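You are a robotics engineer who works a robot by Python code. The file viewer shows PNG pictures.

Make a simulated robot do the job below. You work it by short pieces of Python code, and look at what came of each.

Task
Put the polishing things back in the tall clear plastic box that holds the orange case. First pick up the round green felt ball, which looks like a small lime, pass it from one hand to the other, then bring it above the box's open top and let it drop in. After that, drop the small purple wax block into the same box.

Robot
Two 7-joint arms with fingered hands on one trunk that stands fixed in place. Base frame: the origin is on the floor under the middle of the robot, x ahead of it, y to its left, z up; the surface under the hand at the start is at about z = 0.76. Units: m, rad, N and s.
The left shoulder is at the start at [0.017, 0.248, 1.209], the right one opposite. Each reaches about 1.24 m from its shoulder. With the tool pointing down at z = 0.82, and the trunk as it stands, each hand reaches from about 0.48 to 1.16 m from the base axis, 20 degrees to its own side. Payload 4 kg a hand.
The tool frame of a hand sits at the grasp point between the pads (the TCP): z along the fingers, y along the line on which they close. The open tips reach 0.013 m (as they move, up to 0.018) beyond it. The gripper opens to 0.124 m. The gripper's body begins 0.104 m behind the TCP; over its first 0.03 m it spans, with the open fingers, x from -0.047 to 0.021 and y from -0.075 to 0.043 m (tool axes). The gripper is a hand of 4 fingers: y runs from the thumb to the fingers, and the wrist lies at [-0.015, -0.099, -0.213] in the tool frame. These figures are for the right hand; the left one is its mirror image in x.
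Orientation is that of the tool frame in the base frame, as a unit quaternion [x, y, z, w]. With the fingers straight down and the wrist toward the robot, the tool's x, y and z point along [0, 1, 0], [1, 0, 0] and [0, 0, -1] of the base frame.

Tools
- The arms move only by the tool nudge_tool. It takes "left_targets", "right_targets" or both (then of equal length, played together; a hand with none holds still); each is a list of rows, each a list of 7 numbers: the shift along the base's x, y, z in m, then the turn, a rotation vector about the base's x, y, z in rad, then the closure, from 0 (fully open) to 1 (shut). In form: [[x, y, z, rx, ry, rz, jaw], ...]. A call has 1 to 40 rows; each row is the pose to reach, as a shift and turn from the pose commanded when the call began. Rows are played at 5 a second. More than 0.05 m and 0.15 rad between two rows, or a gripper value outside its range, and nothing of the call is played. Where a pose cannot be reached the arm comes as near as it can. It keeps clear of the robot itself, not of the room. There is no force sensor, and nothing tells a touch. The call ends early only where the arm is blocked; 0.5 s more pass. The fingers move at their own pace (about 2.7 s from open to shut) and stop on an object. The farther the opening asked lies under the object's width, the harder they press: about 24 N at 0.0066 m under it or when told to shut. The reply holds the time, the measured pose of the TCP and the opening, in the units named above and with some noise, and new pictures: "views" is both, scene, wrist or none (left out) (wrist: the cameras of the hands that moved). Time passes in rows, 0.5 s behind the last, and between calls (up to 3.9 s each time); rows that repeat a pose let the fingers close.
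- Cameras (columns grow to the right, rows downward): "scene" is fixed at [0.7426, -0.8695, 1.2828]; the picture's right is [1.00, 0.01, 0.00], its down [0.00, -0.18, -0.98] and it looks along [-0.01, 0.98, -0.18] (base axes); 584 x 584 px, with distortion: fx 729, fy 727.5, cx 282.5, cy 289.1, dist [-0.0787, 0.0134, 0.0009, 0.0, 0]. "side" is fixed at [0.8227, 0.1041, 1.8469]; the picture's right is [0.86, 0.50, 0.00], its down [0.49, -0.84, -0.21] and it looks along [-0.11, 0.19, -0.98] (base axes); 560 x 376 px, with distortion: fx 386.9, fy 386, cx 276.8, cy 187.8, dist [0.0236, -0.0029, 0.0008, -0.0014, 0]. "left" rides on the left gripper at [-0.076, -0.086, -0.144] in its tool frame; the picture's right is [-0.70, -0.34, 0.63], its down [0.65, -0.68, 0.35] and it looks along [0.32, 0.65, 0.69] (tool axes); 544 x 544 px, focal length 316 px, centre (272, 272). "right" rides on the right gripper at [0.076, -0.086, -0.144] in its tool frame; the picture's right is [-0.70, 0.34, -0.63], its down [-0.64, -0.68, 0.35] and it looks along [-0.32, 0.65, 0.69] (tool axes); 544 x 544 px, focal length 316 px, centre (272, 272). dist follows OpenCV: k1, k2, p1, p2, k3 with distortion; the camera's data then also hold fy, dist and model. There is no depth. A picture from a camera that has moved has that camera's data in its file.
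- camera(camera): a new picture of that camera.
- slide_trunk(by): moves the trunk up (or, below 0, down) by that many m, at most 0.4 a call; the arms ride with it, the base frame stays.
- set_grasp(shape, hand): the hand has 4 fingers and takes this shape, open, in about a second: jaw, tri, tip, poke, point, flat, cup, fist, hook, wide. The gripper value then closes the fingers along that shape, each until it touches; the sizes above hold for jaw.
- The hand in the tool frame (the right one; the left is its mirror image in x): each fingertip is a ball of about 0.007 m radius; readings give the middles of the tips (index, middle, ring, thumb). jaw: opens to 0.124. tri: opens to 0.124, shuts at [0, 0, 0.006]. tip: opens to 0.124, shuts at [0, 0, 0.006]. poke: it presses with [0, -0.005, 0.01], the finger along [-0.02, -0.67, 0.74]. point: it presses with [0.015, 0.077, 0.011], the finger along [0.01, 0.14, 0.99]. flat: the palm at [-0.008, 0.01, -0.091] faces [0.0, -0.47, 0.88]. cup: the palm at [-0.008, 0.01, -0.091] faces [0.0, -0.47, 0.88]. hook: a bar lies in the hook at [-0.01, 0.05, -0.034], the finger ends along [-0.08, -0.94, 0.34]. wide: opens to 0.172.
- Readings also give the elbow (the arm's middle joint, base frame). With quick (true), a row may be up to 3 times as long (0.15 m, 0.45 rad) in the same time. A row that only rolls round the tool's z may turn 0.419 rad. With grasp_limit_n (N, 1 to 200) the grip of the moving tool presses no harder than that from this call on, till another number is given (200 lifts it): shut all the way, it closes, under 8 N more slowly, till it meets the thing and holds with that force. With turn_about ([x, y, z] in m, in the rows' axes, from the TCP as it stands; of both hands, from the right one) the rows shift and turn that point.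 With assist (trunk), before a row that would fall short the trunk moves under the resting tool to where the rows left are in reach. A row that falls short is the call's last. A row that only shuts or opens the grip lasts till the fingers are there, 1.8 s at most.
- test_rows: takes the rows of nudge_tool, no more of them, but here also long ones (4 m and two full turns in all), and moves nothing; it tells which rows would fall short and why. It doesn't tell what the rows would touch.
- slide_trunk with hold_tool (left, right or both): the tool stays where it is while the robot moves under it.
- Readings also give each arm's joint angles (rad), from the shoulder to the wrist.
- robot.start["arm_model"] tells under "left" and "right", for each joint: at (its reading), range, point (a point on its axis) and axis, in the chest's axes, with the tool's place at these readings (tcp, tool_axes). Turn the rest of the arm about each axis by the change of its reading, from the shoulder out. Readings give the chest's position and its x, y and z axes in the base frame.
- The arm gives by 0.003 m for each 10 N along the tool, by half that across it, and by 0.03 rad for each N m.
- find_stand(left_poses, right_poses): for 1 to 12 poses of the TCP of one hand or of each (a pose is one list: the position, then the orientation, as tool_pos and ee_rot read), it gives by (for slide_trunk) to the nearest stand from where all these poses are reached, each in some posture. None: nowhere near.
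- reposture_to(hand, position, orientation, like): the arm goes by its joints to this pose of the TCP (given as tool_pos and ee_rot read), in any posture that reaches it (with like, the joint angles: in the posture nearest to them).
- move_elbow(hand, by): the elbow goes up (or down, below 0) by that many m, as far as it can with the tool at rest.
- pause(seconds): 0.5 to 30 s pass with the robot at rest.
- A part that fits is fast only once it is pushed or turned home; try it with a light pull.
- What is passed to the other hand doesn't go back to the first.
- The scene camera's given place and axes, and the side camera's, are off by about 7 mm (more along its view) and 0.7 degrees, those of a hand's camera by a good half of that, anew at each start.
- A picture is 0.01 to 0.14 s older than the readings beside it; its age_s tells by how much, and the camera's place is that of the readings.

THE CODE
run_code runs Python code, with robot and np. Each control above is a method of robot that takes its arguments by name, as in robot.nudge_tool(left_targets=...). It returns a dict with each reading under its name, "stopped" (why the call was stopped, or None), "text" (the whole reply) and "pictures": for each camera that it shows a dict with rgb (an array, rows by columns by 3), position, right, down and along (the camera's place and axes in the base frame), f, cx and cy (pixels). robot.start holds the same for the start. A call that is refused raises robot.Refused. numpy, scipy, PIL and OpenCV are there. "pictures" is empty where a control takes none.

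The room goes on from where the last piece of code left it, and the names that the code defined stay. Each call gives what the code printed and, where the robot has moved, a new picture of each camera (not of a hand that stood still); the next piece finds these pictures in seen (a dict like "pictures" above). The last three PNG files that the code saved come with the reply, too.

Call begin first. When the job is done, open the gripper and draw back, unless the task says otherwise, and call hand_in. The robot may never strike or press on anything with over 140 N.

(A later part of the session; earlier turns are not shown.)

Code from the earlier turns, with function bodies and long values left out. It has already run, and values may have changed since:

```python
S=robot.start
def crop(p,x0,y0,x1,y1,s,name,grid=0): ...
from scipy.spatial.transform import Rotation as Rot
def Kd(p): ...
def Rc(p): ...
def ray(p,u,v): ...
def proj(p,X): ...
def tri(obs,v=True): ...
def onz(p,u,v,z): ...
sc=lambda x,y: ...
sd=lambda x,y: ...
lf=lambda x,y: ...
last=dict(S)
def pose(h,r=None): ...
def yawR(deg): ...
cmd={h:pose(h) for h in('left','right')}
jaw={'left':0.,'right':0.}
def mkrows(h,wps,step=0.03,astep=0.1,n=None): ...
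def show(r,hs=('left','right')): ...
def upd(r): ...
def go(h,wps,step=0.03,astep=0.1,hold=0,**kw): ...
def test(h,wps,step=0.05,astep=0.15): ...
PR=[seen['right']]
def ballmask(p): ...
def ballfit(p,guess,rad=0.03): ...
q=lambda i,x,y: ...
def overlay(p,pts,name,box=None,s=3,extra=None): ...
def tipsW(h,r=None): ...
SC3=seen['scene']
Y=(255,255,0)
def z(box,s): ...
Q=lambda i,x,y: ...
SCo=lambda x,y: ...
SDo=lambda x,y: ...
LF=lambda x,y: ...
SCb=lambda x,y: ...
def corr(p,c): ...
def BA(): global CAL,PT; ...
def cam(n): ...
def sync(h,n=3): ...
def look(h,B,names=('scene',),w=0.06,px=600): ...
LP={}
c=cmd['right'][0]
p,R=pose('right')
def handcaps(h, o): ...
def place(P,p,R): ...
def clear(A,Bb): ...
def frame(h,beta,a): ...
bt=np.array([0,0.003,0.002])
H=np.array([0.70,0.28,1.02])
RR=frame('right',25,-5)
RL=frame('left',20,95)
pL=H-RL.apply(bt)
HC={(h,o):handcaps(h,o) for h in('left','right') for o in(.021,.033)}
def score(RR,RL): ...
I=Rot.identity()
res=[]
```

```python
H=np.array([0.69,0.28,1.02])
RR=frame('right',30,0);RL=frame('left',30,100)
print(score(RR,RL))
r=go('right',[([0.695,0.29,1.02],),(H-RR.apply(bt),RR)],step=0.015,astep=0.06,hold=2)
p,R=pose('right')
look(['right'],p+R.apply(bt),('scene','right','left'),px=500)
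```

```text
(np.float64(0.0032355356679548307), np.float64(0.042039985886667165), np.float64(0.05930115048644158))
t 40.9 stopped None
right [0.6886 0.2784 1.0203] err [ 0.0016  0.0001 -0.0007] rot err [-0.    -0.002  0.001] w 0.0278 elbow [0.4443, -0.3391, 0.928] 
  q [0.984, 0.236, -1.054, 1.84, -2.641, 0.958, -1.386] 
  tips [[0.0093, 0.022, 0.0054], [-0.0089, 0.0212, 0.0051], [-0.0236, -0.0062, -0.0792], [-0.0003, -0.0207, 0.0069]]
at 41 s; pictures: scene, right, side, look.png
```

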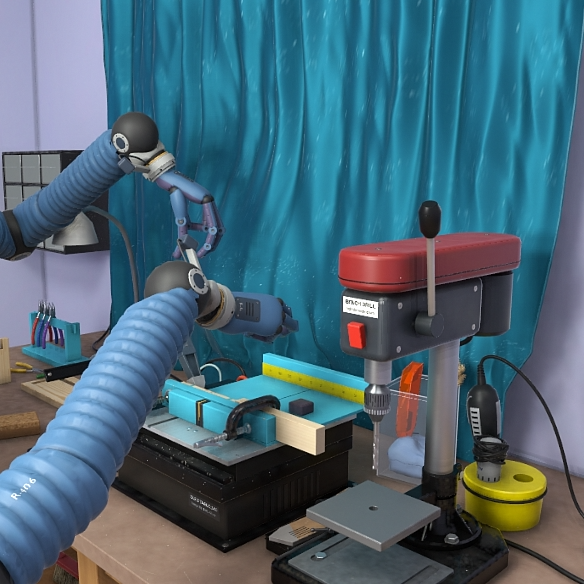

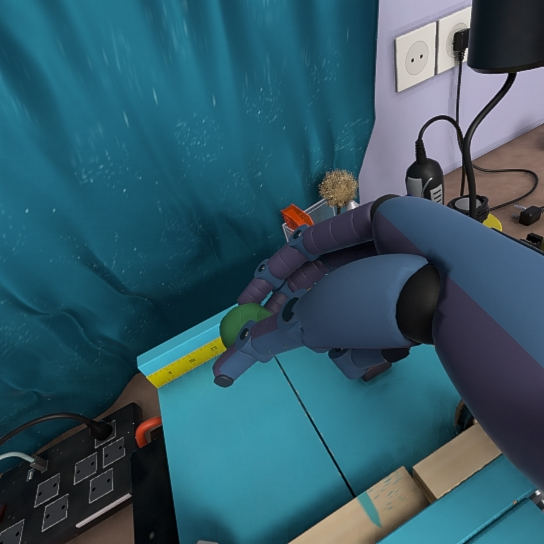

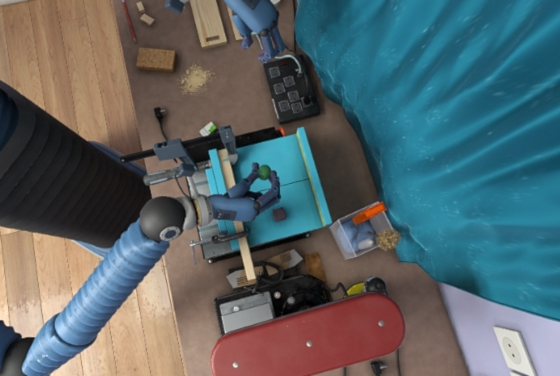

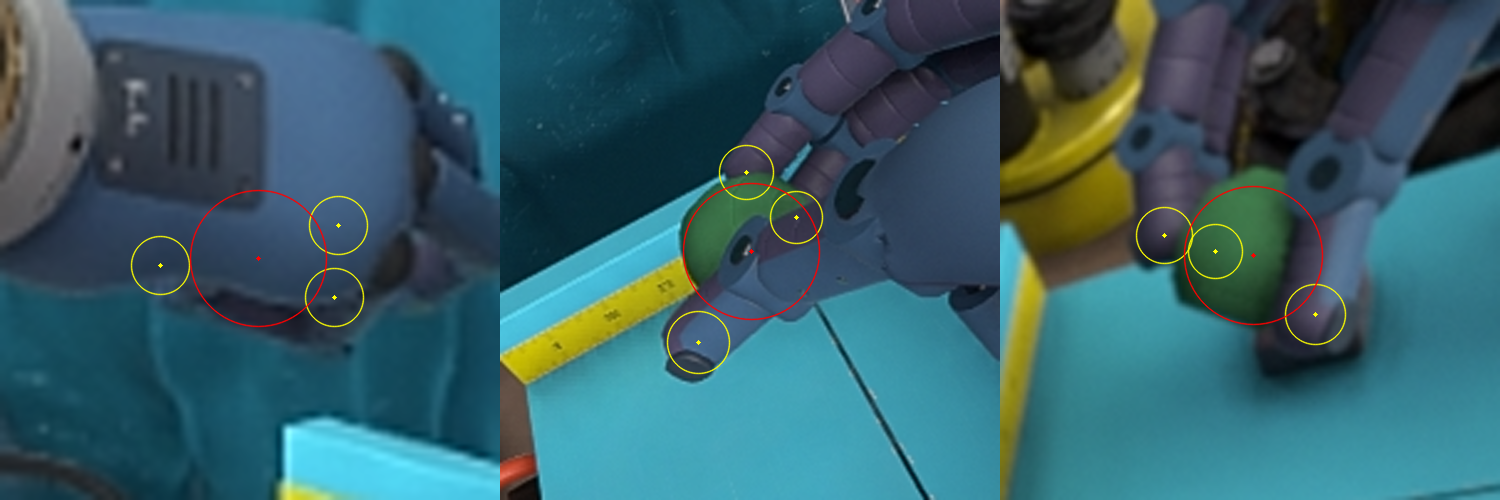

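```python
PRc=[corr(p,CAL['right']) for p in PR]
qc=lambda i,x,y:(PRc[i],(x+.5)/1.7-.5,(y+.5)/1.7-.5)
print('curtain fold');X=tri([qc(1,393,237),qc(2,427,262),qc(3,487,297)]);print(X[0]+X[1])
X=tri([qc(1,255,115),qc(2,255,110),qc(3,352,165)]);print(X[0]+X[1])
p,R=pose('right'); Bw=p+R.apply(bt)
pL=Bw-RL.apply(bt)
pre=pL-RL.apply([0,0,0.07]); print(pL,pre)
p0,R0=cmd['left']
Rm=Rot.from_rotvec((RL*R0.inv()).as_rotvec()*0.5)*R0
r=go('left',[([0.60,0.42,1.11],Rm,0.5)],step=0.02,astep=0.08,hold=1)
```

```text
curtain fold
[0.9662 0.5134 0.857 ] [array([5.1, 0.6]), array([-6.2, -0.2]), array([ 0.7, -0.7])]
1.4795133823176299
[0.8011 0.5599 0.9116] [array([1.5, 0.9]), array([-1.5,  1.8]), array([ 0.1, -2.8])]
1.3609522114932855
[0.6921 0.2804 1.0229] [0.6921 0.341  1.0579]
t 41.7 stopped stopped in row 2 (left hand): the arm was blocked; the commanded pose is now the measured one
left [0.5535 0.4767 1.1218] err [-0.0465  0.0567  0.0118] rot err [ 0.373 -0.445 -0.769] w 0.0351 elbow [0.1127, 0.7537, 1.1239] 
  q [0.578, 1.34, -0.136, 2.213, 1.246, -1.531, 0.668] 
  tips [[-0.0079, 0.0255, 0.0047], [0.0086, 0.0252, 0.0052], [0.0238, -0.0108, -0.0669], [-0.0005, -0.0255, 0.0071]]
!!! time_s: 41.7
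left_tool_pos: [0.5535, 0.4767, 1.1218]
left_ee_rot: [0.702, 0.712, -0.005, 0.0]
left_grip_width: 0.0351
left_shape: tri
left_fingertips: [[-0.0079, 0.0255, 0.0047], [0.0086, 0.0252, 0.0052], [0.0238, -0.0108, -0.0669], [-0.0005, -0.0255, 0.0071]]
left_joint angles: [0.578, 1.34, -0.136, 2.213, 1.246, -1.531, 0.668]
left_elbow: [0.1127, 0.7537, 1.1239]
right_tool_pos: [0.6885, 0.2779, 1.0202]
right_ee_rot: [0.612, 0.613, 0.354, -0.353]
right_grip_width: 0.0275
right_shape: tri
right_fingertips: [[0.0093, 0.022, 0.0054], [-0.0089, 0.0212, 0.0051], [-0.0236, -0.0062, -0.0792], [-0.0003, -0.0207, 0.0069]]
right_joint angles: [0.984, 0.234, -1.054, 1.838, -2.641, 0.958, -1.388]
right_elbow: [0.4443, -0.3391, 0.928]
left joints allow a turn about the tool's z of: [3.665, -0.873]
trunk travel left (down, up): [-0.37, 0.108]
chest position: [-0.0202, 0.0017, 1.2118]
chest axes: [[0.9995, -0.0002, -0.0322], [0.0001, 1.0, -0.0022], [0.0322, 0.0021, 0.9995]]
stopped in row 2 (left hand): the arm was blocked; the commanded pose is now the measured one
at 42 s; pictures: scene, left, side
```

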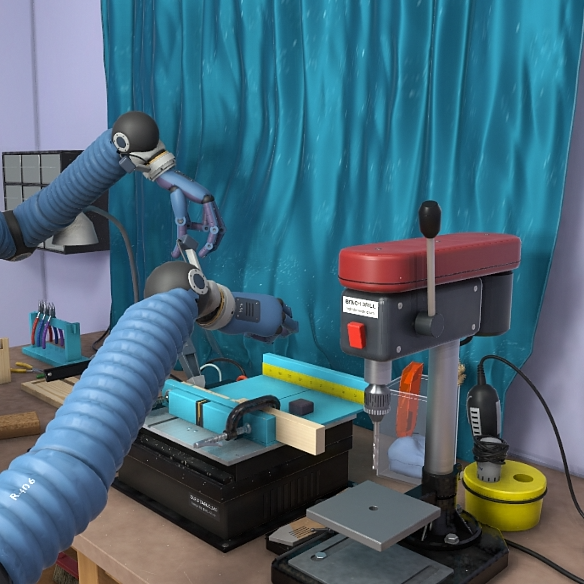

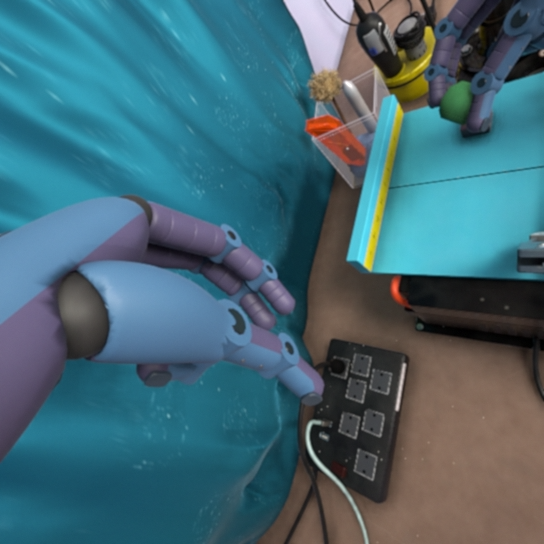

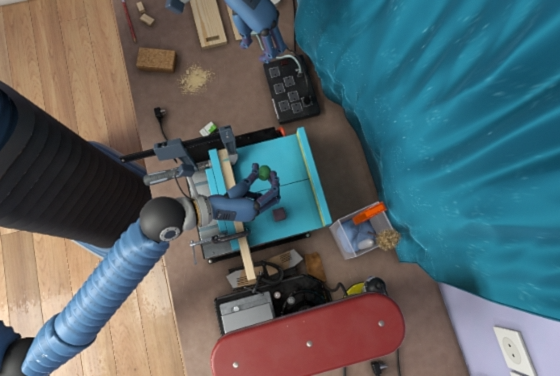

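```python
cmd['left']=pose('left'); jaw['left']=0.72
AM=S['arm_model']
def fk(h,qv,r=None):
    r=r or last; m=AM[h]
    P=np.array(m['point']+[m['tcp']],float); A=np.array(m['axis'],float); T=np.array(m['tool_axes'],float)
    for i in range(7):
        Rr=Rot.from_rotvec(A[i]/np.linalg.norm(A[i])*(qv[i]-m['at'][i]))
        P[i+1:]=P[i]+Rr.apply(P[i+1:]-P[i]); 
        if i<6: A[i+1:]=Rr.apply(A[i+1:])
        T=Rr.apply(T)
    C=np.array(r['chest axes'],float); c=np.array(r['chest position'],float)
    return c+P@C, A@C, T@C
Pj,Aj,Tj=fk('left',last['left_joint angles']); print(Pj); print(Tj)
ps=corr(seen['scene'],CAL['scene'])
overlay(ps,[(Pj[i],0.06,Y) for i in (3,4,5)],'a.png',(0,60,240,380),4)
crop(SC3,0,60,240,380,4,'b.png')
crop(seen['side'],100,0,340,120,5,'c.png')
r=test('left',[([0.60,0.42,1.11],Rm,0.5)],step=0.02,astep=0.08)
```

```text
[[0.0153 0.1619 1.2126]
 [0.0152 0.2472 1.2125]
 [0.0339 0.399  1.1822]
 [0.1108 0.7522 1.1259]
 [0.2357 0.6867 1.1968]
 [0.4512 0.4883 1.3409]
 [0.4842 0.4884 1.2968]
 [0.5497 0.4734 1.1273]]
[[-0.0133  0.9999 -0.0054]
 [ 0.9999  0.0132 -0.0037]
 [-0.0036 -0.0054 -1.    ]]
13 every row is in reach
left fingertips at the last pose, as now bent (base frame): [[0.619, 0.426, 1.097], [0.607, 0.437, 1.094], [0.591, 0.461, 1.171], [0.582, 0.401, 1.12]]
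at 42 s; pictures: scene, side, a.png, b.png, c.png
```

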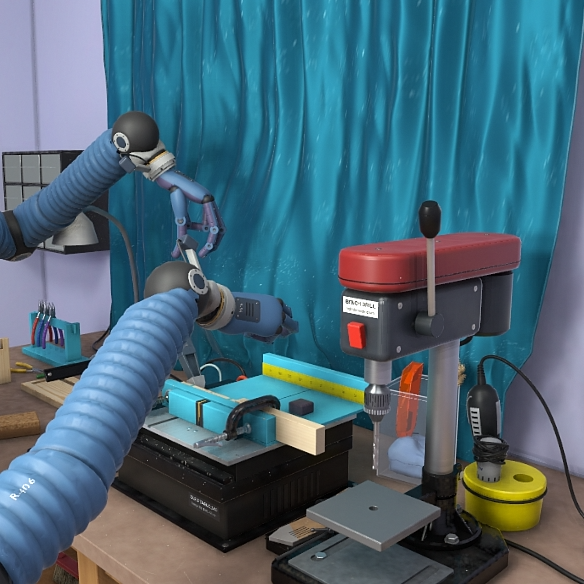

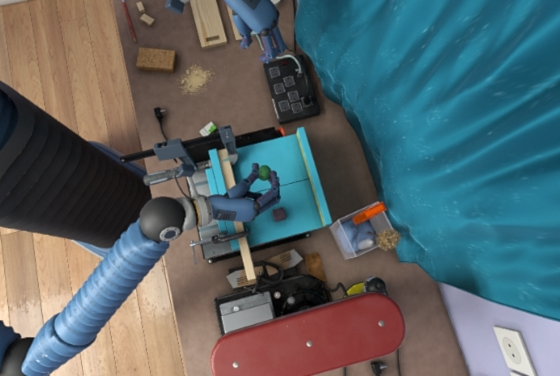

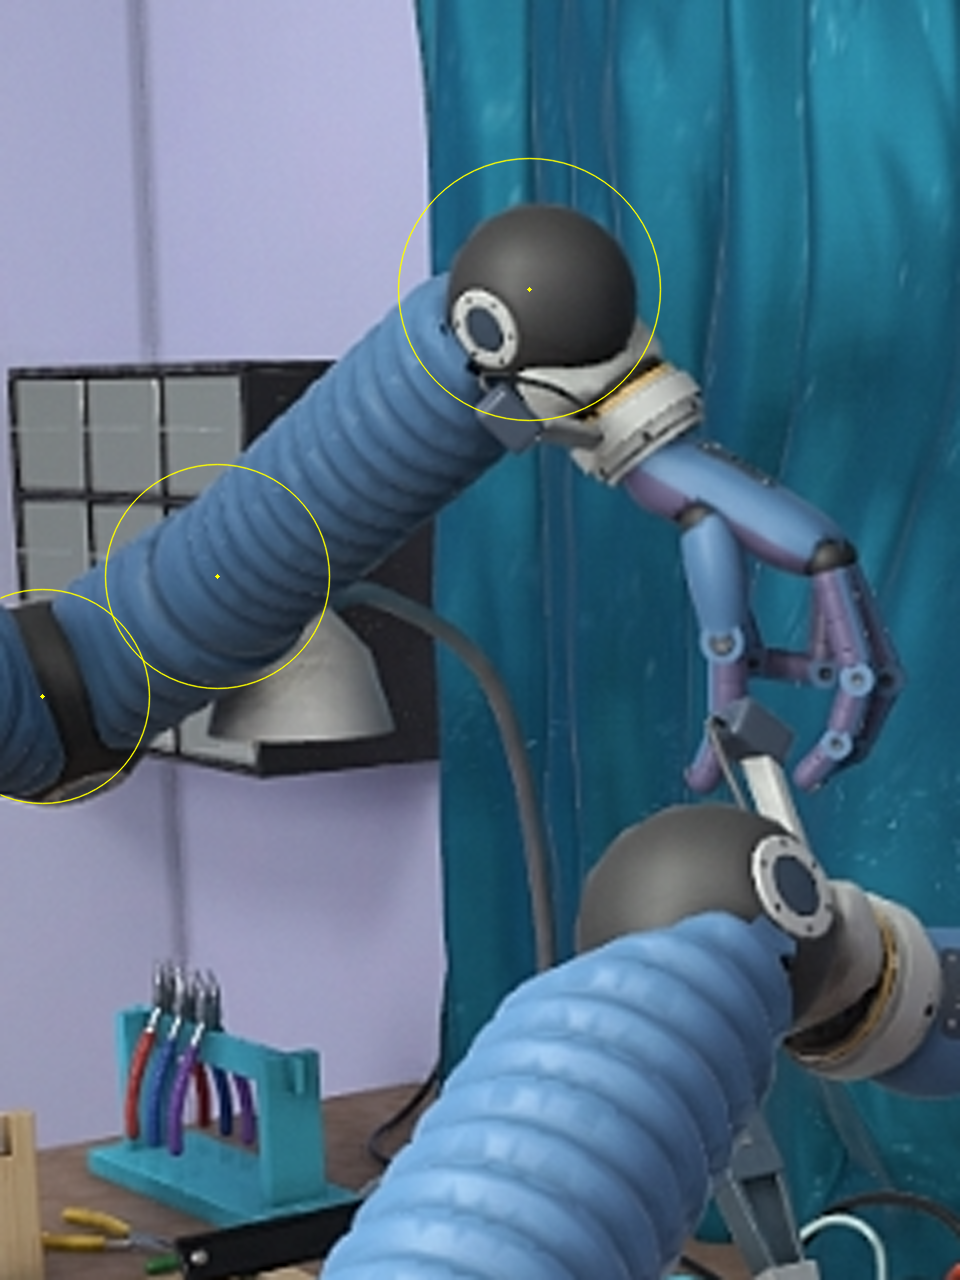

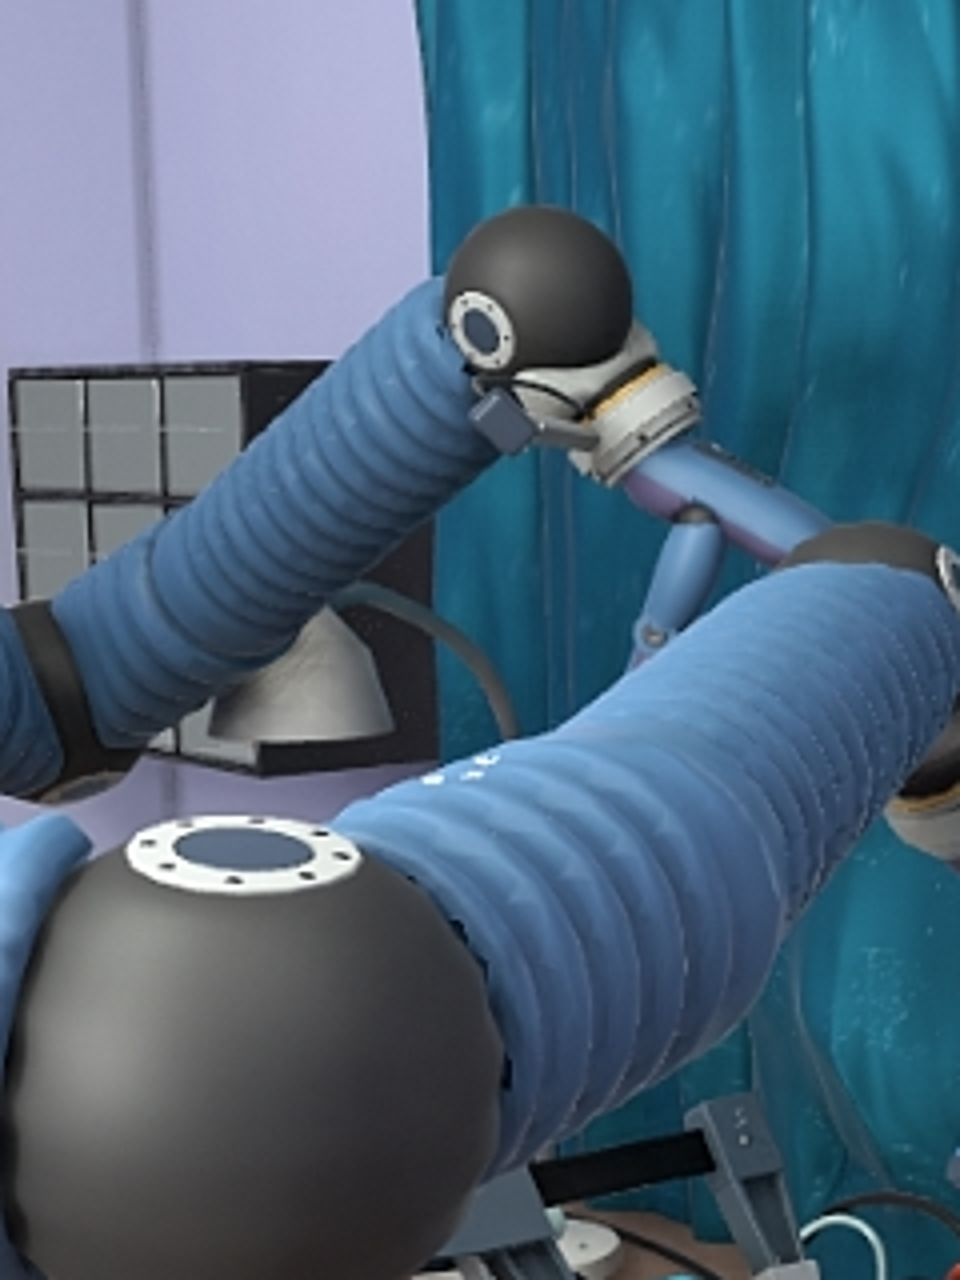

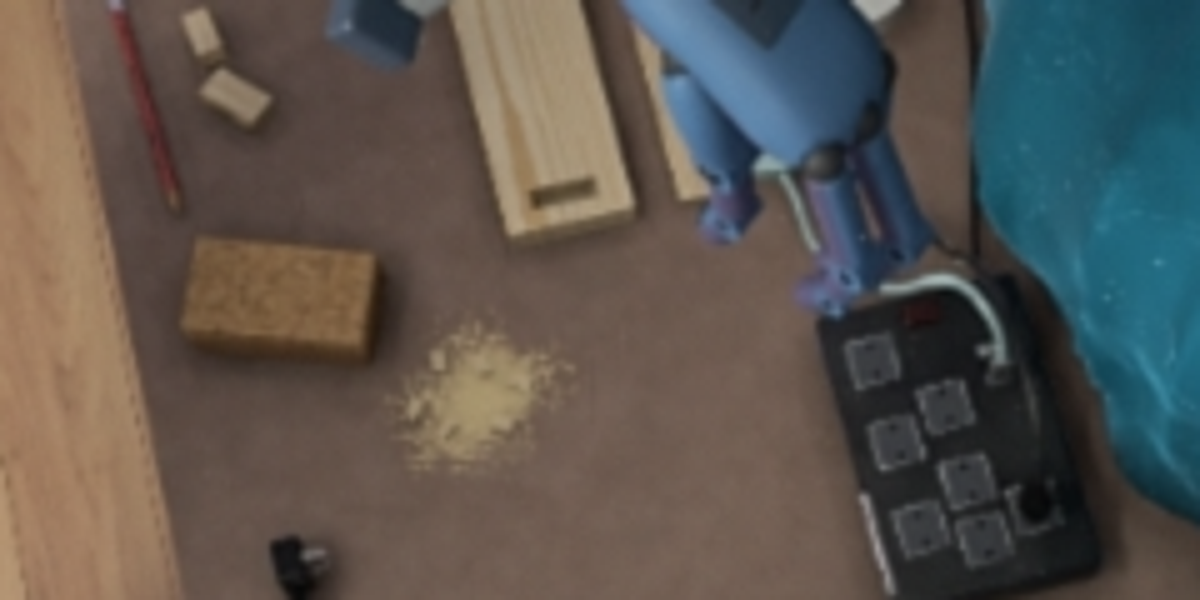

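```python
print('lamp base',onz(ps,138,372,0.775))
for nm,uv in(('head top',(81,212)),('head left',(53,243)),('head right',(98,243)),('neck top',(90,206))):
    o,d=ray(ps,*uv); print(nm,[(o+d*(y-o[1])/d[1]).round(3) for y in(0.65,0.75,0.85)])
r=robot.move_elbow(hand='left',by=0.06);upd(r);show(r,('left',))
if not r['stopped']:
    r=robot.move_elbow(hand='left',by=0.2);upd(r);show(r,('left',)); print(r['text'][-300:])
print(fk('left',last['left_joint angles'])[0])
```

```text
lamp base [0.3724 0.8442 0.775 ]
head top [array([0.305, 0.65 , 1.182]), array([0.276, 0.75 , 1.174]), array([0.248, 0.85 , 1.167])]
head left [array([0.242, 0.65 , 1.116]), array([0.209, 0.75 , 1.104]), array([0.176, 0.85 , 1.093])]
head right [array([0.338, 0.65 , 1.116]), array([0.312, 0.75 , 1.104]), array([0.286, 0.85 , 1.093])]
neck top [array([0.324, 0.65 , 1.194]), array([0.297, 0.75 , 1.188]), array([0.27 , 0.85 , 1.181])]
t 43.1 stopped None
left [0.554  0.4772 1.1217] err [ 0.0005  0.0005 -0.0001] rot err [0. 0. 0.] w 0.0351 elbow [0.0904, 0.7624, 1.1818] 
  q [0.761, 1.456, -0.391, 2.218, 1.29, -1.41, 0.712] 
  tips [[-0.0079, 0.0255, 0.0047], [0.0086, 0.0252, 0.0052], [0.0238, -0.0108, -0.0669], [-0.0005, -0.0255, 0.0071]]
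t 48.8 stopped None
left [0.5537 0.4765 1.1234] err [ 0.0002 -0.0002  0.0016] rot err [0. 0. 0.] w 0.0351 elbow [0.0652, 0.7628, 1.2632] 
  q [2.836, 1.487, -2.555, 2.217, 1.36, -1.236, 0.757] 
  tips [[-0.0079, 0.0255, 0.0047], [0.0086, 0.0252, 0.0052], [0.0238, -0.0108, -0.0669], [-0.0005, -0.0255, 0.0071]]
213, 0.0082]]
right_joint angles: [0.986, 0.236, -1.052, 1.843, -2.641, 0.958, -1.386]
right_elbow: [0.4461, -0.3382, 0.9315]
trunk travel left (down, up): [-0.37, 0.108]
chest position: [-0.0199, 0.0049, 1.2126]
chest axes: [[0.9994, -0.0002, -0.0334], [0.0, 1.0, -0.0038], [0.0334, 0.0038, 0.9994]]
[[0.0156 0.1651 1.2131]
 [0.0157 0.2504 1.2129]
 [0.0199 0.4058 1.225 ]
 [0.0652 0.767  1.2622]
 [0.2035 0.6973 1.293 ]
 [0.4503 0.4894 1.3422]
 [0.4833 0.4897 1.2981]
 [0.5488 0.4749 1.1286]]
at 49 s; pictures: scene, side
```

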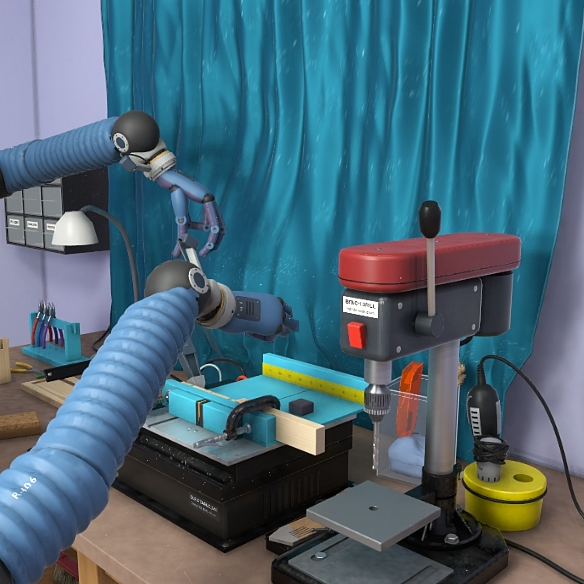

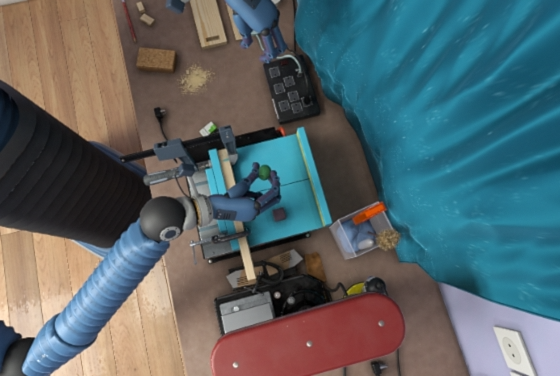

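```python
def toolR(T): 
    U,_,V=np.linalg.svd(T.T); return Rot.from_matrix(U@V)
def jac(P,A): return np.vstack([np.cross(A,P[7]-P[:7]).T,A.T])
def sim(h,q0,wps,r=None,W=None,n=30):
    qv=np.array(q0,float); lim=np.array(AM[h]['range']); W=np.ones(7) if W is None else np.array(W,float)
    P,A,T=fk(h,qv,r); pa,Ra=P[7],toolR(T); out=[qv.copy()]
    for pb,Rb in wps:
        pb=np.array(pb,float); dv=(Rb*Ra.inv()).as_rotvec()
        for t in np.linspace(0,1,n+1)[1:]:
            pt=pa+(pb-pa)*t; Rt=Rot.from_rotvec(dv*t)*Ra
            for it in range(4):
                P,A,T=fk(h,qv,r); e=np.r_[pt-P[7],(Rt*toolR(T).inv()).as_rotvec()]
                w=W.copy()
                for k in range(3):
                    J=jac(P,A)*w; dq=w*(J.T@np.linalg.solve(J@J.T+1e-5*np.eye(6),e))
                    bad=(qv+dq<lim[:,0])|(qv+dq>lim[:,1])
                    if not bad.any(): break
                    w[bad]=0
                qv=np.clip(qv+dq,lim[:,0],lim[:,1])
            out.append(qv.copy())
        pa,Ra=pb,Rb
    return np.array(out)
o=sim('right',[1.429,0.082,-1.442,1.552,-2.199,1.206,-2.328],[([0.695,0.29,1.02],yawR(40)),(H-RR.apply(bt),RR)])
print(o[-1],fk('right',o[-1])[0][3],'actual',[0.984,0.236,-1.054,1.84,-2.641,0.958,-1.386],[0.4443,-0.3391,0.928])
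o=sim('right',S['right_joint angles'],[([0.65,-0.069,1.18],yawR(0)),([0.617,0.12,1.15],yawR(20)),([0.678,0.20,1.06],yawR(35)),([0.738,0.24,1.02],yawR(40)),([0.698,0.29,0.99],yawR(40))])
print(o[-1],fk('right',o[-1])[0][3],'actual',[1.459,0.082,-1.414,1.55,-2.166,1.239,-2.347],[0.5315,-0.2554,1.1434])
LAMP=np.array([[x,y,zv,0.02] for y in np.linspace(0.68,0.86,7) for x in np.linspace(0.23,0.39,6) for zv in np.linspace(0.8,1.17,14)])
def armcaps(h,qv,r=None):
    P,A,T=fk(h,qv,r); C=[]
    for a,b,ra,rb in((1,3,.07,.07),(3,5,.065,.05)):
        for t in np.linspace(0,1,15): C.append([*(P[a]*(1-t)+P[b]*t),ra*(1-t)+rb*t])
    return np.array(C),P,toolR(T)
def report(h,o,r=None,every=6):
    for qv in list(o[::every])+[o[-1]]:
        C,P,R=armcaps(h,qv,r); Hd=place(HC[h,.033],P[7],R); Al=np.vstack([C,Hd])
        print(qv.round(2),'elb',P[3].round(2),'tcp',P[7].round(3),'lamp %.3f'%clear(C,LAMP),'curt %.3f'%(((1.36-Al[:,0]-Al[:,1])/1.414-Al[:,3]).min()),'zmin %.3f'%(C[:,2]-C[:,3]).min())
for dz in (0,0.1):
    rr=dict(last); rr['chest position']=list(np.array(last['chest position'])+[0,0,dz])
    print('dz',dz)
    o=sim('left',last['left_joint angles'],[([0.66,0.40,1.15+dz],yawR(0)),(pre+[0,0.03,0.08],RL),(pL,RL)],rr)
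    report('left',o,rr,10)
```

```text
[ 0.9805  0.2316 -1.0533  1.8285 -2.6384  0.9531 -1.3923] [ 0.4439 -0.3347  0.9304] actual [0.984, 0.236, -1.054, 1.84, -2.641, 0.958, -1.386] [0.4443, -0.3391, 0.928]
[ 1.4159  0.0748 -1.3686  1.5397 -2.1979  1.266  -2.3818] [ 0.5293 -0.2491  1.1254] actual [1.459, 0.082, -1.414, 1.55, -2.166, 1.239, -2.347] [0.5315, -0.2554, 1.1434]
dz 0
[ 2.84  1.49 -2.56  2.22  1.36 -1.24  0.76] elb [0.07 0.77 1.26] tcp [0.549 0.475 1.129] lamp 0.045 curt 0.172 zmin 1.143
[ 2.76  1.33 -2.55  2.16  1.39 -1.12  0.82] elb [0.1  0.75 1.33] tcp [0.586 0.45  1.136] lamp 0.087 curt 0.164 zmin 1.143
[ 2.68  1.2  -2.52  2.1   1.42 -1.03  0.87] elb [0.14 0.73 1.38] tcp [0.623 0.425 1.143] lamp 0.125 curt 0.156 zmin 1.143
[ 2.61  1.09 -2.49  2.03  1.45 -0.97  0.9 ] elb [0.18 0.7  1.42] tcp [0.66 0.4  1.15] lamp 0.144 curt 0.147 zmin 1.143
[ 2.54  0.98 -2.48  1.86  1.78 -1.14  1.26] elb [0.22 0.67 1.44] tcp [0.671 0.39  1.146] lamp 0.161 curt 0.109 zmin 1.143
[ 2.47  0.95 -2.48  1.71  2.11 -1.27  1.61] elb [0.25 0.66 1.44] tcp [0.681 0.381 1.142] lamp 0.159 curt 0.097 zmin 1.143
[ 2.42  0.97 -2.51  1.64  2.42 -1.31  2.  ] elb [0.25 0.67 1.42] tcp [0.692 0.371 1.138] lamp 0.143 curt 0.053 zmin 1.143
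[ 2.37  0.94 -2.51  1.69  2.41 -1.22  2.03] elb [0.27 0.66 1.42] tcp [0.692 0.341 1.1  ] lamp 0.140 curt 0.075 zmin 1.143
[ 2.32  0.91 -2.5   1.72  2.41 -1.13  2.05] elb [0.29 0.65 1.41] tcp [0.692 0.311 1.061] lamp 0.135 curt 0.096 zmin 1.143
[ 2.26  0.88 -2.5   1.75  2.4  -1.04  2.07] elb [0.31 0.64 1.4 ] tcp [0.692 0.28  1.023] lamp 0.131 curt 0.117 zmin 1.143
[ 2.26  0.88 -2.5   1.75  2.4  -1.04  2.07] elb [0.31 0.64 1.4 ] tcp [0.692 0.28  1.023] lamp 0.131 curt 0.117 zmin 1.143
dz 0.1
[ 2.84  1.49 -2.56  2.22  1.36 -1.24  0.76] elb [0.07 0.77 1.36] tcp [0.549 0.475 1.229] lamp 0.141 curt 0.172 zmin 1.243
[ 2.76  1.33 -2.55  2.16  1.39 -1.12  0.82] elb [0.1  0.75 1.43] tcp [0.586 0.45  1.236] lamp 0.187 curt 0.164 zmin 1.243
[ 2.68  1.2  -2.52  2.1   1.42 -1.03  0.87] elb [0.14 0.73 1.48] tcp [0.623 0.425 1.243] lamp 0.215 curt 0.156 zmin 1.243
[ 2.61  1.09 -2.49  2.03  1.45 -0.97  0.9 ] elb [0.18 0.7  1.52] tcp [0.66 0.4  1.25] lamp 0.234 curt 0.147 zmin 1.243
[ 2.51  0.99 -2.49  1.88  1.74 -1.1   1.29] elb [0.23 0.67 1.53] tcp [0.671 0.39  1.213] lamp 0.242 curt 0.109 zmin 1.243
[ 2.39  0.96 -2.5   1.74  2.06 -1.18  1.62] elb [0.26 0.66 1.52] tcp [0.681 0.381 1.175] lamp 0.231 curt 0.097 zmin 1.243
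[ 2.29  0.99 -2.51  1.67  2.36 -1.18  1.97] elb [0.27 0.67 1.48] tcp [0.692 0.371 1.138] lamp 0.189 curt 0.053 zmin 1.243
[ 2.23  0.95 -2.51  1.7   2.36 -1.09  2.  ] elb [0.29 0.66 1.48] tcp [0.692 0.341 1.1  ] lamp 0.180 curt 0.075 zmin 1.243
[ 2.17  0.91 -2.5   1.72  2.35 -1.    2.02] elb [0.31 0.65 1.47] tcp [0.692 0.311 1.061] lamp 0.173 curt 0.096 zmin 1.205
[ 2.1   0.87 -2.5   1.73  2.34 -0.92  2.04] elb [0.34 0.63 1.46] tcp [0.692 0.28  1.023] lamp 0.169 curt 0.117 zmin 1.166
[ 2.1   0.87 -2.5   1.73  2.34 -0.92  2.04] elb [0.34 0.63 1.46] tcp [0.692 0.28  1.023] lamp 0.169 curt 0.117 zmin 1.166
at 49 s; pictures: none, as the robot has not moved
```

```python
sync('left',1)
r=go('left',[([0.58,0.455,1.135],yawR(0),0.6)],step=0.01,hold=1)
if not r['stopped'] and last['left_elbow'][2]>1.28:
    r=go('left',[([0.64,0.40,1.14],yawR(0),0.5)],step=0.015,hold=1)
o=sim('left',last['left_joint angles'],[(pre,RL),(pL,RL)])
report('left',o,None,6)
pR,RRm=pose('right')
print([round(clear(place(HC['left',.033],armcaps('left',qv)[1][7],armcaps('left',qv)[2]),place(HC['right',.021],pR,RRm)),3) for qv in o[::4]])
```

```text
sync left [0.5536 0.4765 1.1229] [0. 0. 0.]
t 51.2 stopped None
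left [0.5792 0.4553 1.1361] err [-0.0008  0.0003  0.0011] rot err [ 0.001 -0.001 -0.003] w 0.0491 elbow [0.0955, 0.7543, 1.3076] 
  q [2.697, 1.389, -2.438, 2.183, 1.379, -1.178, 0.794] 
  tips [[-0.008, 0.0322, 0.0053], [0.0091, 0.0317, 0.0052], [0.0238, -0.0108, -0.0669], [0.001, -0.0326, 0.0072]]
t 52.8 stopped None
left [0.6402 0.3999 1.1418] err [ 0.0002 -0.0001  0.0018] rot err [ 0.001  0.001 -0.003] w 0.0608 elbow [0.1768, 0.7288, 1.3375] 
  q [2.356, 1.237, -2.119, 2.096, 1.363, -1.169, 0.888] 
  tips [[-0.0074, 0.0373, 0.0049], [0.0078, 0.0378, 0.0054], [0.0238, -0.0108, -0.0669], [0.0001, -0.038, 0.0058]]
[ 2.36  1.24 -2.12  2.1   1.36 -1.17  0.89] elb [0.18 0.73 1.33] tcp [0.635 0.397 1.147] lamp 0.075 curt 0.167 zmin 1.140
[ 2.32  1.16 -2.13  2.    1.5  -1.26  1.17] elb [0.21 0.71 1.35] tcp [0.647 0.386 1.129] lamp 0.080 curt 0.142 zmin 1.140
[ 2.27  1.1  -2.14  1.9   1.67 -1.32  1.42] elb [0.24 0.7  1.36] tcp [0.658 0.375 1.111] lamp 0.082 curt 0.125 zmin 1.140
[ 2.21  1.07 -2.15  1.81  1.85 -1.35  1.66] elb [0.25 0.69 1.35] tcp [0.669 0.363 1.094] lamp 0.079 curt 0.118 zmin 1.140
[ 2.16  1.06 -2.15  1.74  2.03 -1.35  1.9 ] elb [0.27 0.69 1.34] tcp [0.681 0.352 1.076] lamp 0.071 curt 0.097 zmin 1.140
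[ 2.1   1.07 -2.16  1.7   2.2  -1.3   2.14] elb [0.27 0.69 1.32] tcp [0.692 0.341 1.058] lamp 0.058 curt 0.074 zmin 1.140
[ 2.09  1.06 -2.16  1.71  2.2  -1.28  2.15] elb [0.28 0.69 1.32] tcp [0.692 0.329 1.051] lamp 0.058 curt 0.083 zmin 1.140
[ 2.08  1.04 -2.16  1.72  2.2  -1.26  2.17] elb [0.28 0.68 1.32] tcp [0.692 0.317 1.044] lamp 0.059 curt 0.092 zmin 1.140
[ 2.07  1.03 -2.16  1.73  2.2  -1.23  2.18] elb [0.29 0.68 1.32] tcp [0.692 0.305 1.037] lamp 0.059 curt 0.100 zmin 1.140
[ 2.06  1.02 -2.17  1.74  2.19 -1.21  2.2 ] elb [0.29 0.68 1.32] tcp [0.692 0.293 1.03 ] lamp 0.061 curt 0.109 zmin 1.140
[ 2.05  1.   -2.17  1.75  2.19 -1.19  2.21] elb [0.3  0.67 1.32] tcp [0.692 0.28  1.023] lamp 0.061 curt 0.117 zmin 1.140
[ 2.05  1.   -2.17  1.75  2.19 -1.19  2.21] elb [0.3  0.67 1.32] tcp [0.692 0.28  1.023] lamp 0.061 curt 0.117 zmin 1.140
[np.float64(0.132), np.float64(0.124), np.float64(0.118), np.float64(0.105), np.float64(0.093), np.float64(0.081), np.float64(0.069), np.float64(0.058), np.float64(0.047), np.float64(0.039), np.float64(0.032), np.float64(0.026), np.float64(0.02), np.float64(0.015), np.float64(0.012), np.float64(0.009)]
at 53 s; pictures: scene, right, left, side
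```

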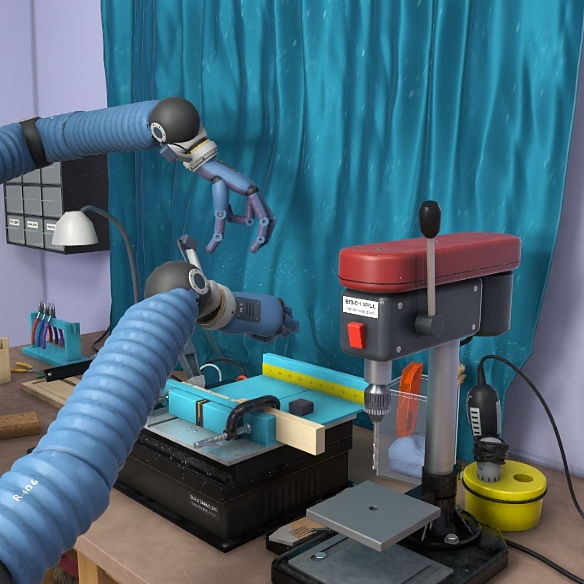

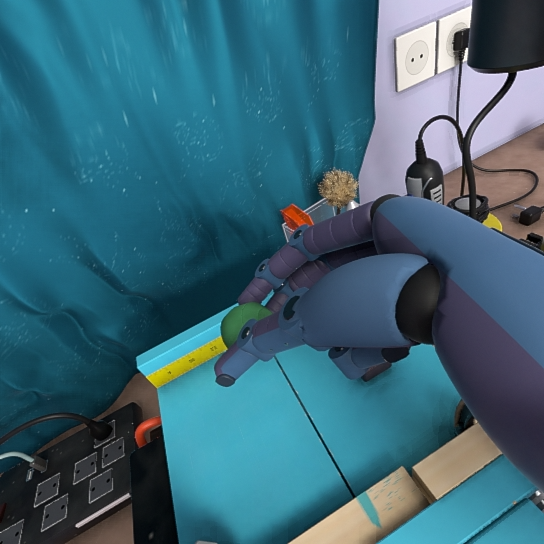

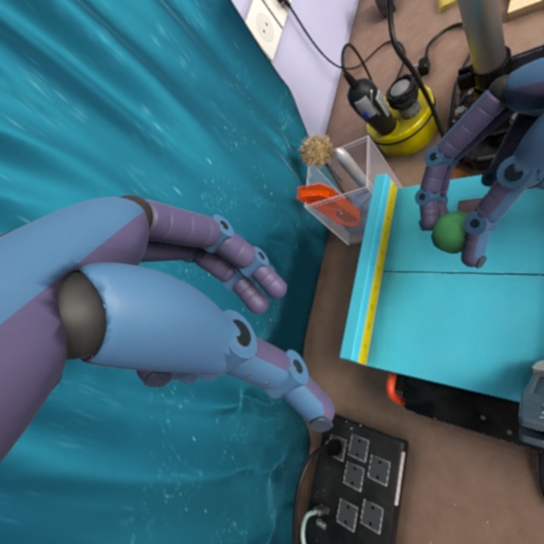

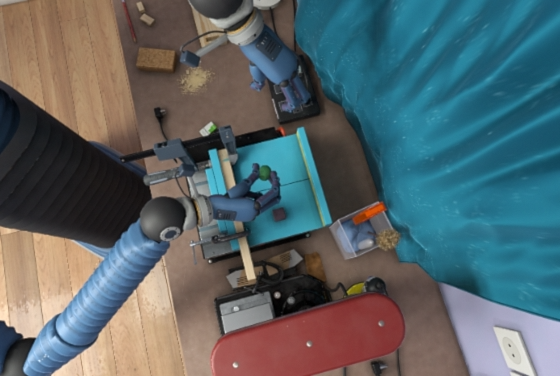

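```python
PL1=corr(seen['left'],CAL['left'])
r=robot.slide_trunk(by=0.09,hold_tool='right');upd(r);show(r);print(r['text'][-200:])
cmd['left']=pose('left');cmd['right']=pose('right')
r=robot.move_elbow(hand='left',by=0.06);upd(r);show(r,('left',))
p0,R0=cmd['left']
Rm=Rot.from_rotvec((RL*R0.inv()).as_rotvec()*0.5)*R0
r=go('left',[([0.66,0.37,1.15],Rm)],step=0.015,astep=0.07,hold=1)
report('left',np.array([last['left_joint angles']]))
report('left',sim('left',last['left_joint angles'],[(pre,RL),(pL,RL)]),None,10)
```

```text
t 55.0 stopped None
left [0.6397 0.3991 1.2311] err [-0.0003 -0.0009  0.0911] rot err [ 0.    -0.003 -0.003] w 0.0608 elbow [0.2095, 0.7306, 1.3042] 
  q [1.491, 1.25, -1.162, 2.087, 1.236, -1.426, 0.812] 
  tips [[-0.0074, 0.0373, 0.0049], [0.0078, 0.0378, 0.0054], [0.0238, -0.0108, -0.0669], [0.0001, -0.038, 0.0058]]
right [0.6886 0.279  1.0201] err [ 0.0016  0.0007 -0.0009] rot err [-0.    -0.002  0.001] w 0.0262 elbow [0.4102, -0.3471, 0.9824] 
  q [0.862, 0.251, -1.101, 1.777, -2.723, 0.829, -1.396] 
  tips [[0.0079, 0.0219, 0.0053], [-0.0089, 0.0212, 0.0051], [-0.0236, -0.0062, -0.0792], [-0.0003, -0.0199, 0.0069]]
ht_elbow: [0.4102, -0.3471, 0.9824]
trunk travel left (down, up): [-0.46, 0.018]
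chest position: [-0.0241, 0.0045, 1.3026]
chest axes: [[1.0, 0.0, -0.0055], [0.0, 1.0, -0.0035], [0.0055, 0.0035, 1.0]]
t 56.8 stopped None
left [0.6378 0.398  1.2286] err [-0.0019 -0.0011 -0.0025] rot err [0.003 0.003 0.001] w 0.0608 elbow [0.1934, 0.7317, 1.3594] 
  q [1.869, 1.272, -1.606, 2.087, 1.29, -1.306, 0.852] 
  tips [[-0.0074, 0.0373, 0.0049], [0.0078, 0.0378, 0.0054], [0.0238, -0.0108, -0.0669], [0.0001, -0.038, 0.0058]]
t 60.1 stopped None
left [0.6601 0.3699 1.1511] err [ 0.0001 -0.0001  0.0011] rot err [ 0.001  0.003 -0.002] w 0.0608 elbow [0.2502, 0.7081, 1.3469] 
  q [1.738, 1.157, -1.625, 1.876, 1.569, -1.484, 1.58] 
  tips [[-0.0074, 0.0373, 0.0049], [0.0078, 0.0378, 0.0054], [0.0238, -0.0108, -0.0669], [0.0001, -0.038, 0.0058]]
[ 1.74  1.16 -1.62  1.88  1.57 -1.48  1.58] elb [0.25 0.71 1.34] tcp [0.656 0.368 1.156] lamp 0.082 curt 0.126 zmin 1.237
[ 1.74  1.16 -1.62  1.88  1.57 -1.48  1.58] elb [0.25 0.71 1.34] tcp [0.656 0.368 1.156] lamp 0.082 curt 0.126 zmin 1.237
[ 1.74  1.16 -1.62  1.88  1.57 -1.48  1.58] elb [0.25 0.71 1.34] tcp [0.656 0.368 1.156] lamp 0.082 curt 0.126 zmin 1.237
[ 1.68  1.14 -1.64  1.8   1.69 -1.47  1.79] elb [0.26 0.71 1.33] tcp [0.668 0.359 1.123] lamp 0.071 curt 0.122 zmin 1.237
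[ 1.62  1.12 -1.65  1.73  1.83 -1.43  2.  ] elb [0.27 0.7  1.32] tcp [0.68 0.35 1.09] lamp 0.056 curt 0.094 zmin 1.237
[ 1.55  1.12 -1.65  1.68  1.96 -1.36  2.19] elb [0.27 0.7  1.3 ] tcp [0.692 0.341 1.058] lamp 0.040 curt 0.074 zmin 1.201
[ 1.54  1.1  -1.66  1.7   1.95 -1.33  2.22] elb [0.28 0.7  1.3 ] tcp [0.692 0.321 1.046] lamp 0.037 curt 0.089 zmin 1.190
[ 1.53  1.07 -1.67  1.71  1.94 -1.3   2.25] elb [0.29 0.69 1.29] tcp [0.692 0.301 1.035] lamp 0.032 curt 0.103 zmin 1.178
[ 1.52  1.05 -1.67  1.72  1.92 -1.27  2.27] elb [0.3  0.68 1.29] tcp [0.692 0.28  1.023] lamp 0.027 curt 0.117 zmin 1.166
[ 1.52  1.05 -1.67  1.72  1.92 -1.27  2.27] elb [0.3  0.68 1.29] tcp [0.692 0.28  1.023] lamp 0.027 curt 0.117 zmin 1.166
at 60 s; pictures: scene, left, side
```

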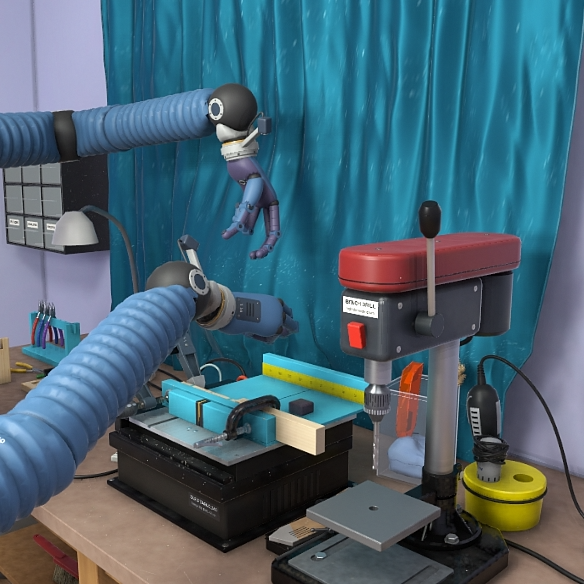

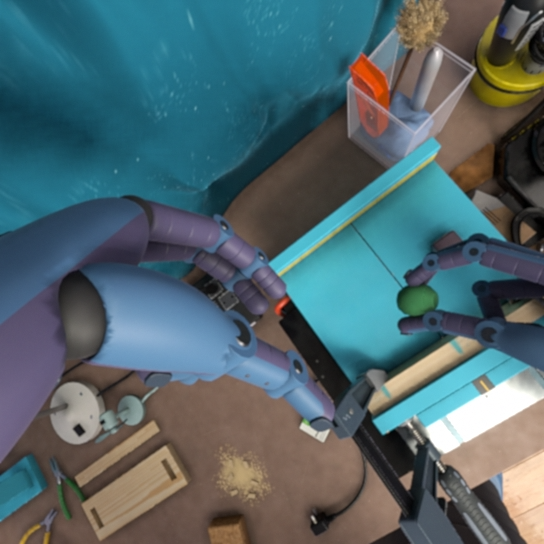

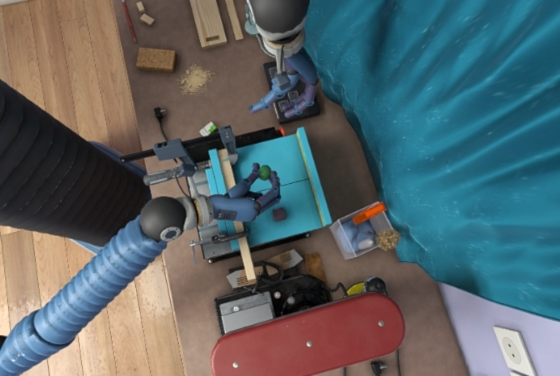

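```python
PL2=corr(seen['left'],CAL['left'])
r=robot.move_elbow(hand='left',by=0.11);upd(r);show(r,('left',))
report('left',sim('left',last['left_joint angles'],[(pre,RL),(pL,RL)]),None,20)
if last['left_elbow'][2]>1.42:
    r=go('left',[(pre,RL)],step=0.015,astep=0.07,hold=1)
    report('left',np.array([last['left_joint angles']]))
p,R=pose('right'); Bw=p+R.apply(bt)
look(['right','left'],Bw,('side','right','left'),px=500)
PL3=LP['left']
```

```text
t 62.1 stopped None
left [0.6597 0.3703 1.1502] err [-0.0003  0.0003  0.0002] rot err [ 0.001  0.003 -0.004] w 0.0608 elbow [0.2414, 0.6929, 1.446] 
  q [2.185, 1.086, -2.201, 1.876, 1.717, -1.26, 1.562] 
  tips [[-0.0074, 0.0373, 0.0049], [0.0078, 0.0378, 0.0054], [0.0238, -0.0108, -0.0669], [0.0001, -0.038, 0.0058]]
[ 2.18  1.09 -2.2   1.88  1.72 -1.26  1.56] elb [0.24 0.7  1.45] tcp [0.655 0.37  1.156] lamp 0.172 curt 0.126 zmin 1.240
[ 2.03  1.05 -2.21  1.73  2.02 -1.21  1.92] elb [0.28 0.69 1.42] tcp [0.68  0.351 1.091] lamp 0.141 curt 0.094 zmin 1.240
[ 1.94  1.02 -2.21  1.7   2.17 -1.12  2.11] elb [0.3  0.68 1.4 ] tcp [0.692 0.321 1.046] lamp 0.113 curt 0.089 zmin 1.190
[ 1.9   0.96 -2.22  1.72  2.16 -1.05  2.16] elb [0.32 0.66 1.39] tcp [0.692 0.28  1.023] lamp 0.117 curt 0.117 zmin 1.166
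[ 1.9   0.96 -2.22  1.72  2.16 -1.05  2.16] elb [0.32 0.66 1.39] tcp [0.692 0.28  1.023] lamp 0.117 curt 0.117 zmin 1.166
t 65.4 stopped None
left [0.6917 0.3417 1.0577] err [-0.0004  0.0007 -0.0002] rot err [-0.006  0.003 -0.005] w 0.0608 elbow [0.2775, 0.686, 1.3893] 
  q [1.939, 1.063, -2.166, 1.696, 2.152, -1.185, 2.101] 
  tips [[-0.0074, 0.0373, 0.0049], [0.0078, 0.0378, 0.0054], [0.0238, -0.0108, -0.0669], [0.0001, -0.038, 0.0058]]
[ 1.94  1.06 -2.17  1.7   2.15 -1.18  2.1 ] elb [0.28 0.69 1.39] tcp [0.688 0.34  1.063] lamp 0.107 curt 0.077 zmin 1.206
[ 1.94  1.06 -2.17  1.7   2.15 -1.18  2.1 ] elb [0.28 0.69 1.39] tcp [0.688 0.34  1.063] lamp 0.107 curt 0.077 zmin 1.206
at 65 s; pictures: scene, left, side, look.png
```

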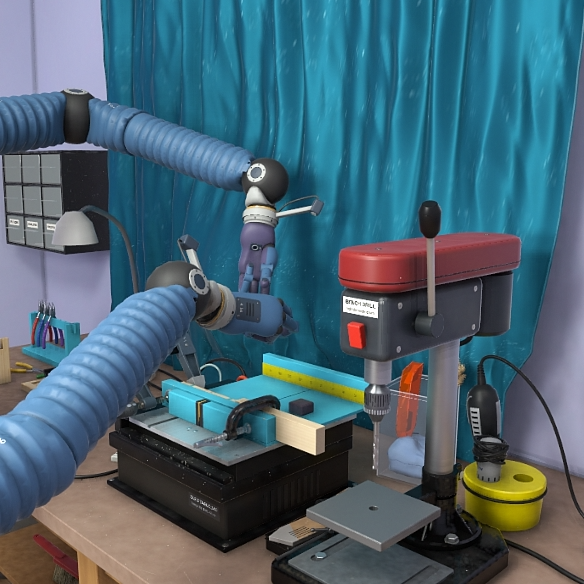

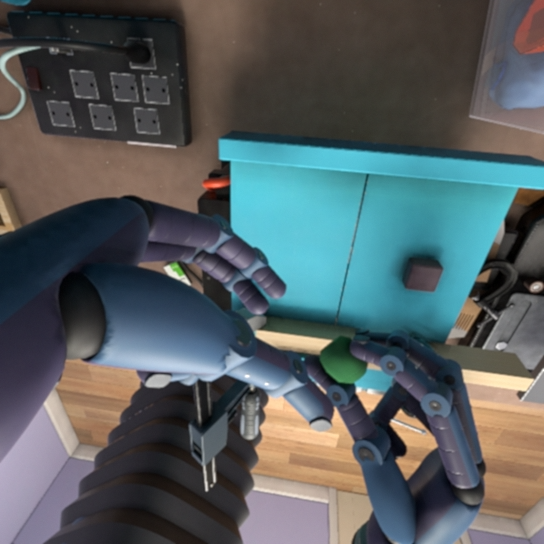

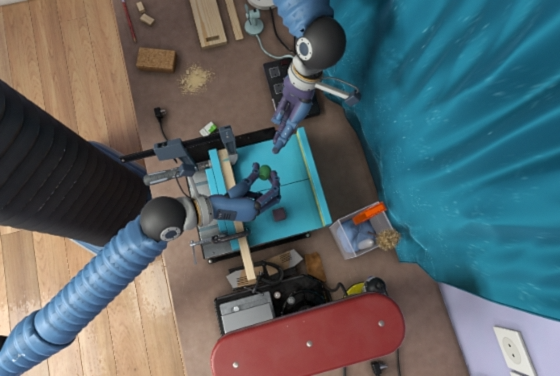

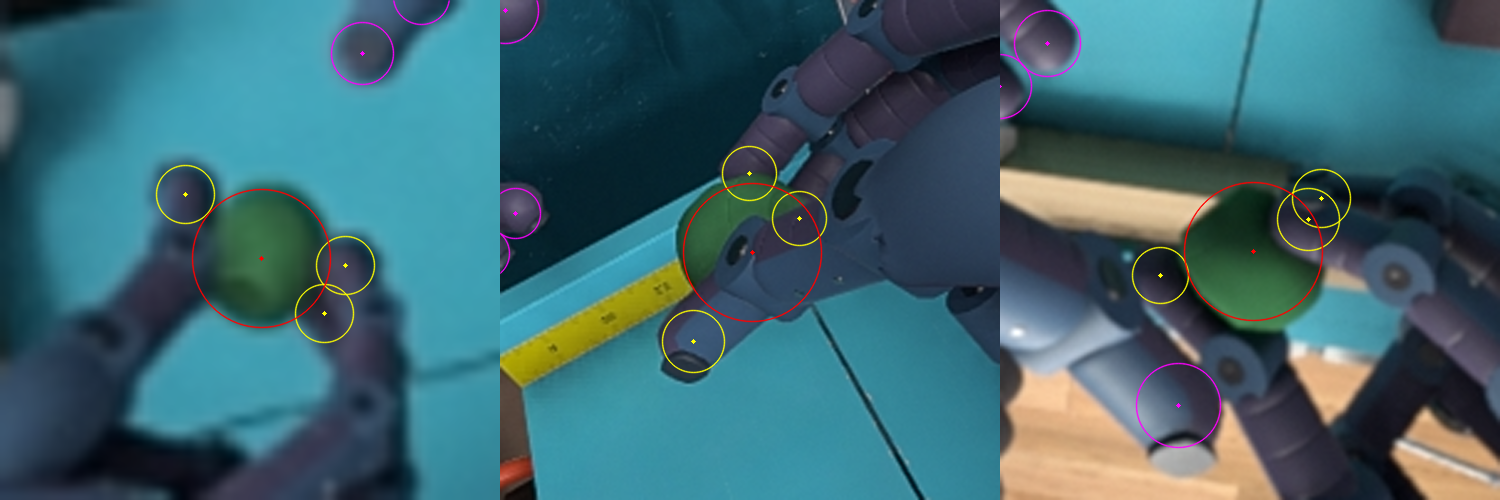

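```python
btR=np.array([0,0.003,0.0012]); btL=np.array([0,0.002,0.002])
ps_=[]
for i in range(2):
    upd(robot.pause(seconds=0.5)); p,R=pose('right'); ps_.append(p+R.apply(btR))
Bw=np.mean(ps_,0); pL=Bw-RL.apply(btL); print(Bw,pL)
r=go('left',[(pL-RL.apply([0,0,0.025]),RL,0.54)],step=0.008,hold=2)
look(['right','left'],Bw,('side','right','left'),px=500)
```

```text
[0.6917 0.2799 1.0199] [0.692  0.2806 1.0226]
t 68.3 stopped None
left [0.6903 0.3035 1.0358] err [-0.0017  0.0012  0.0007] rot err [-0.003  0.002 -0.002] w 0.0576 elbow [0.3026, 0.6728, 1.3897] 
  q [1.897, 1.019, -2.164, 1.724, 2.133, -1.114, 2.15] 
  tips [[-0.008, 0.0358, 0.0047], [0.0077, 0.0353, 0.0049], [0.0238, -0.0108, -0.0669], [-0.0002, -0.037, 0.0057]]
at 68 s; pictures: scene, left, side, look.png
```

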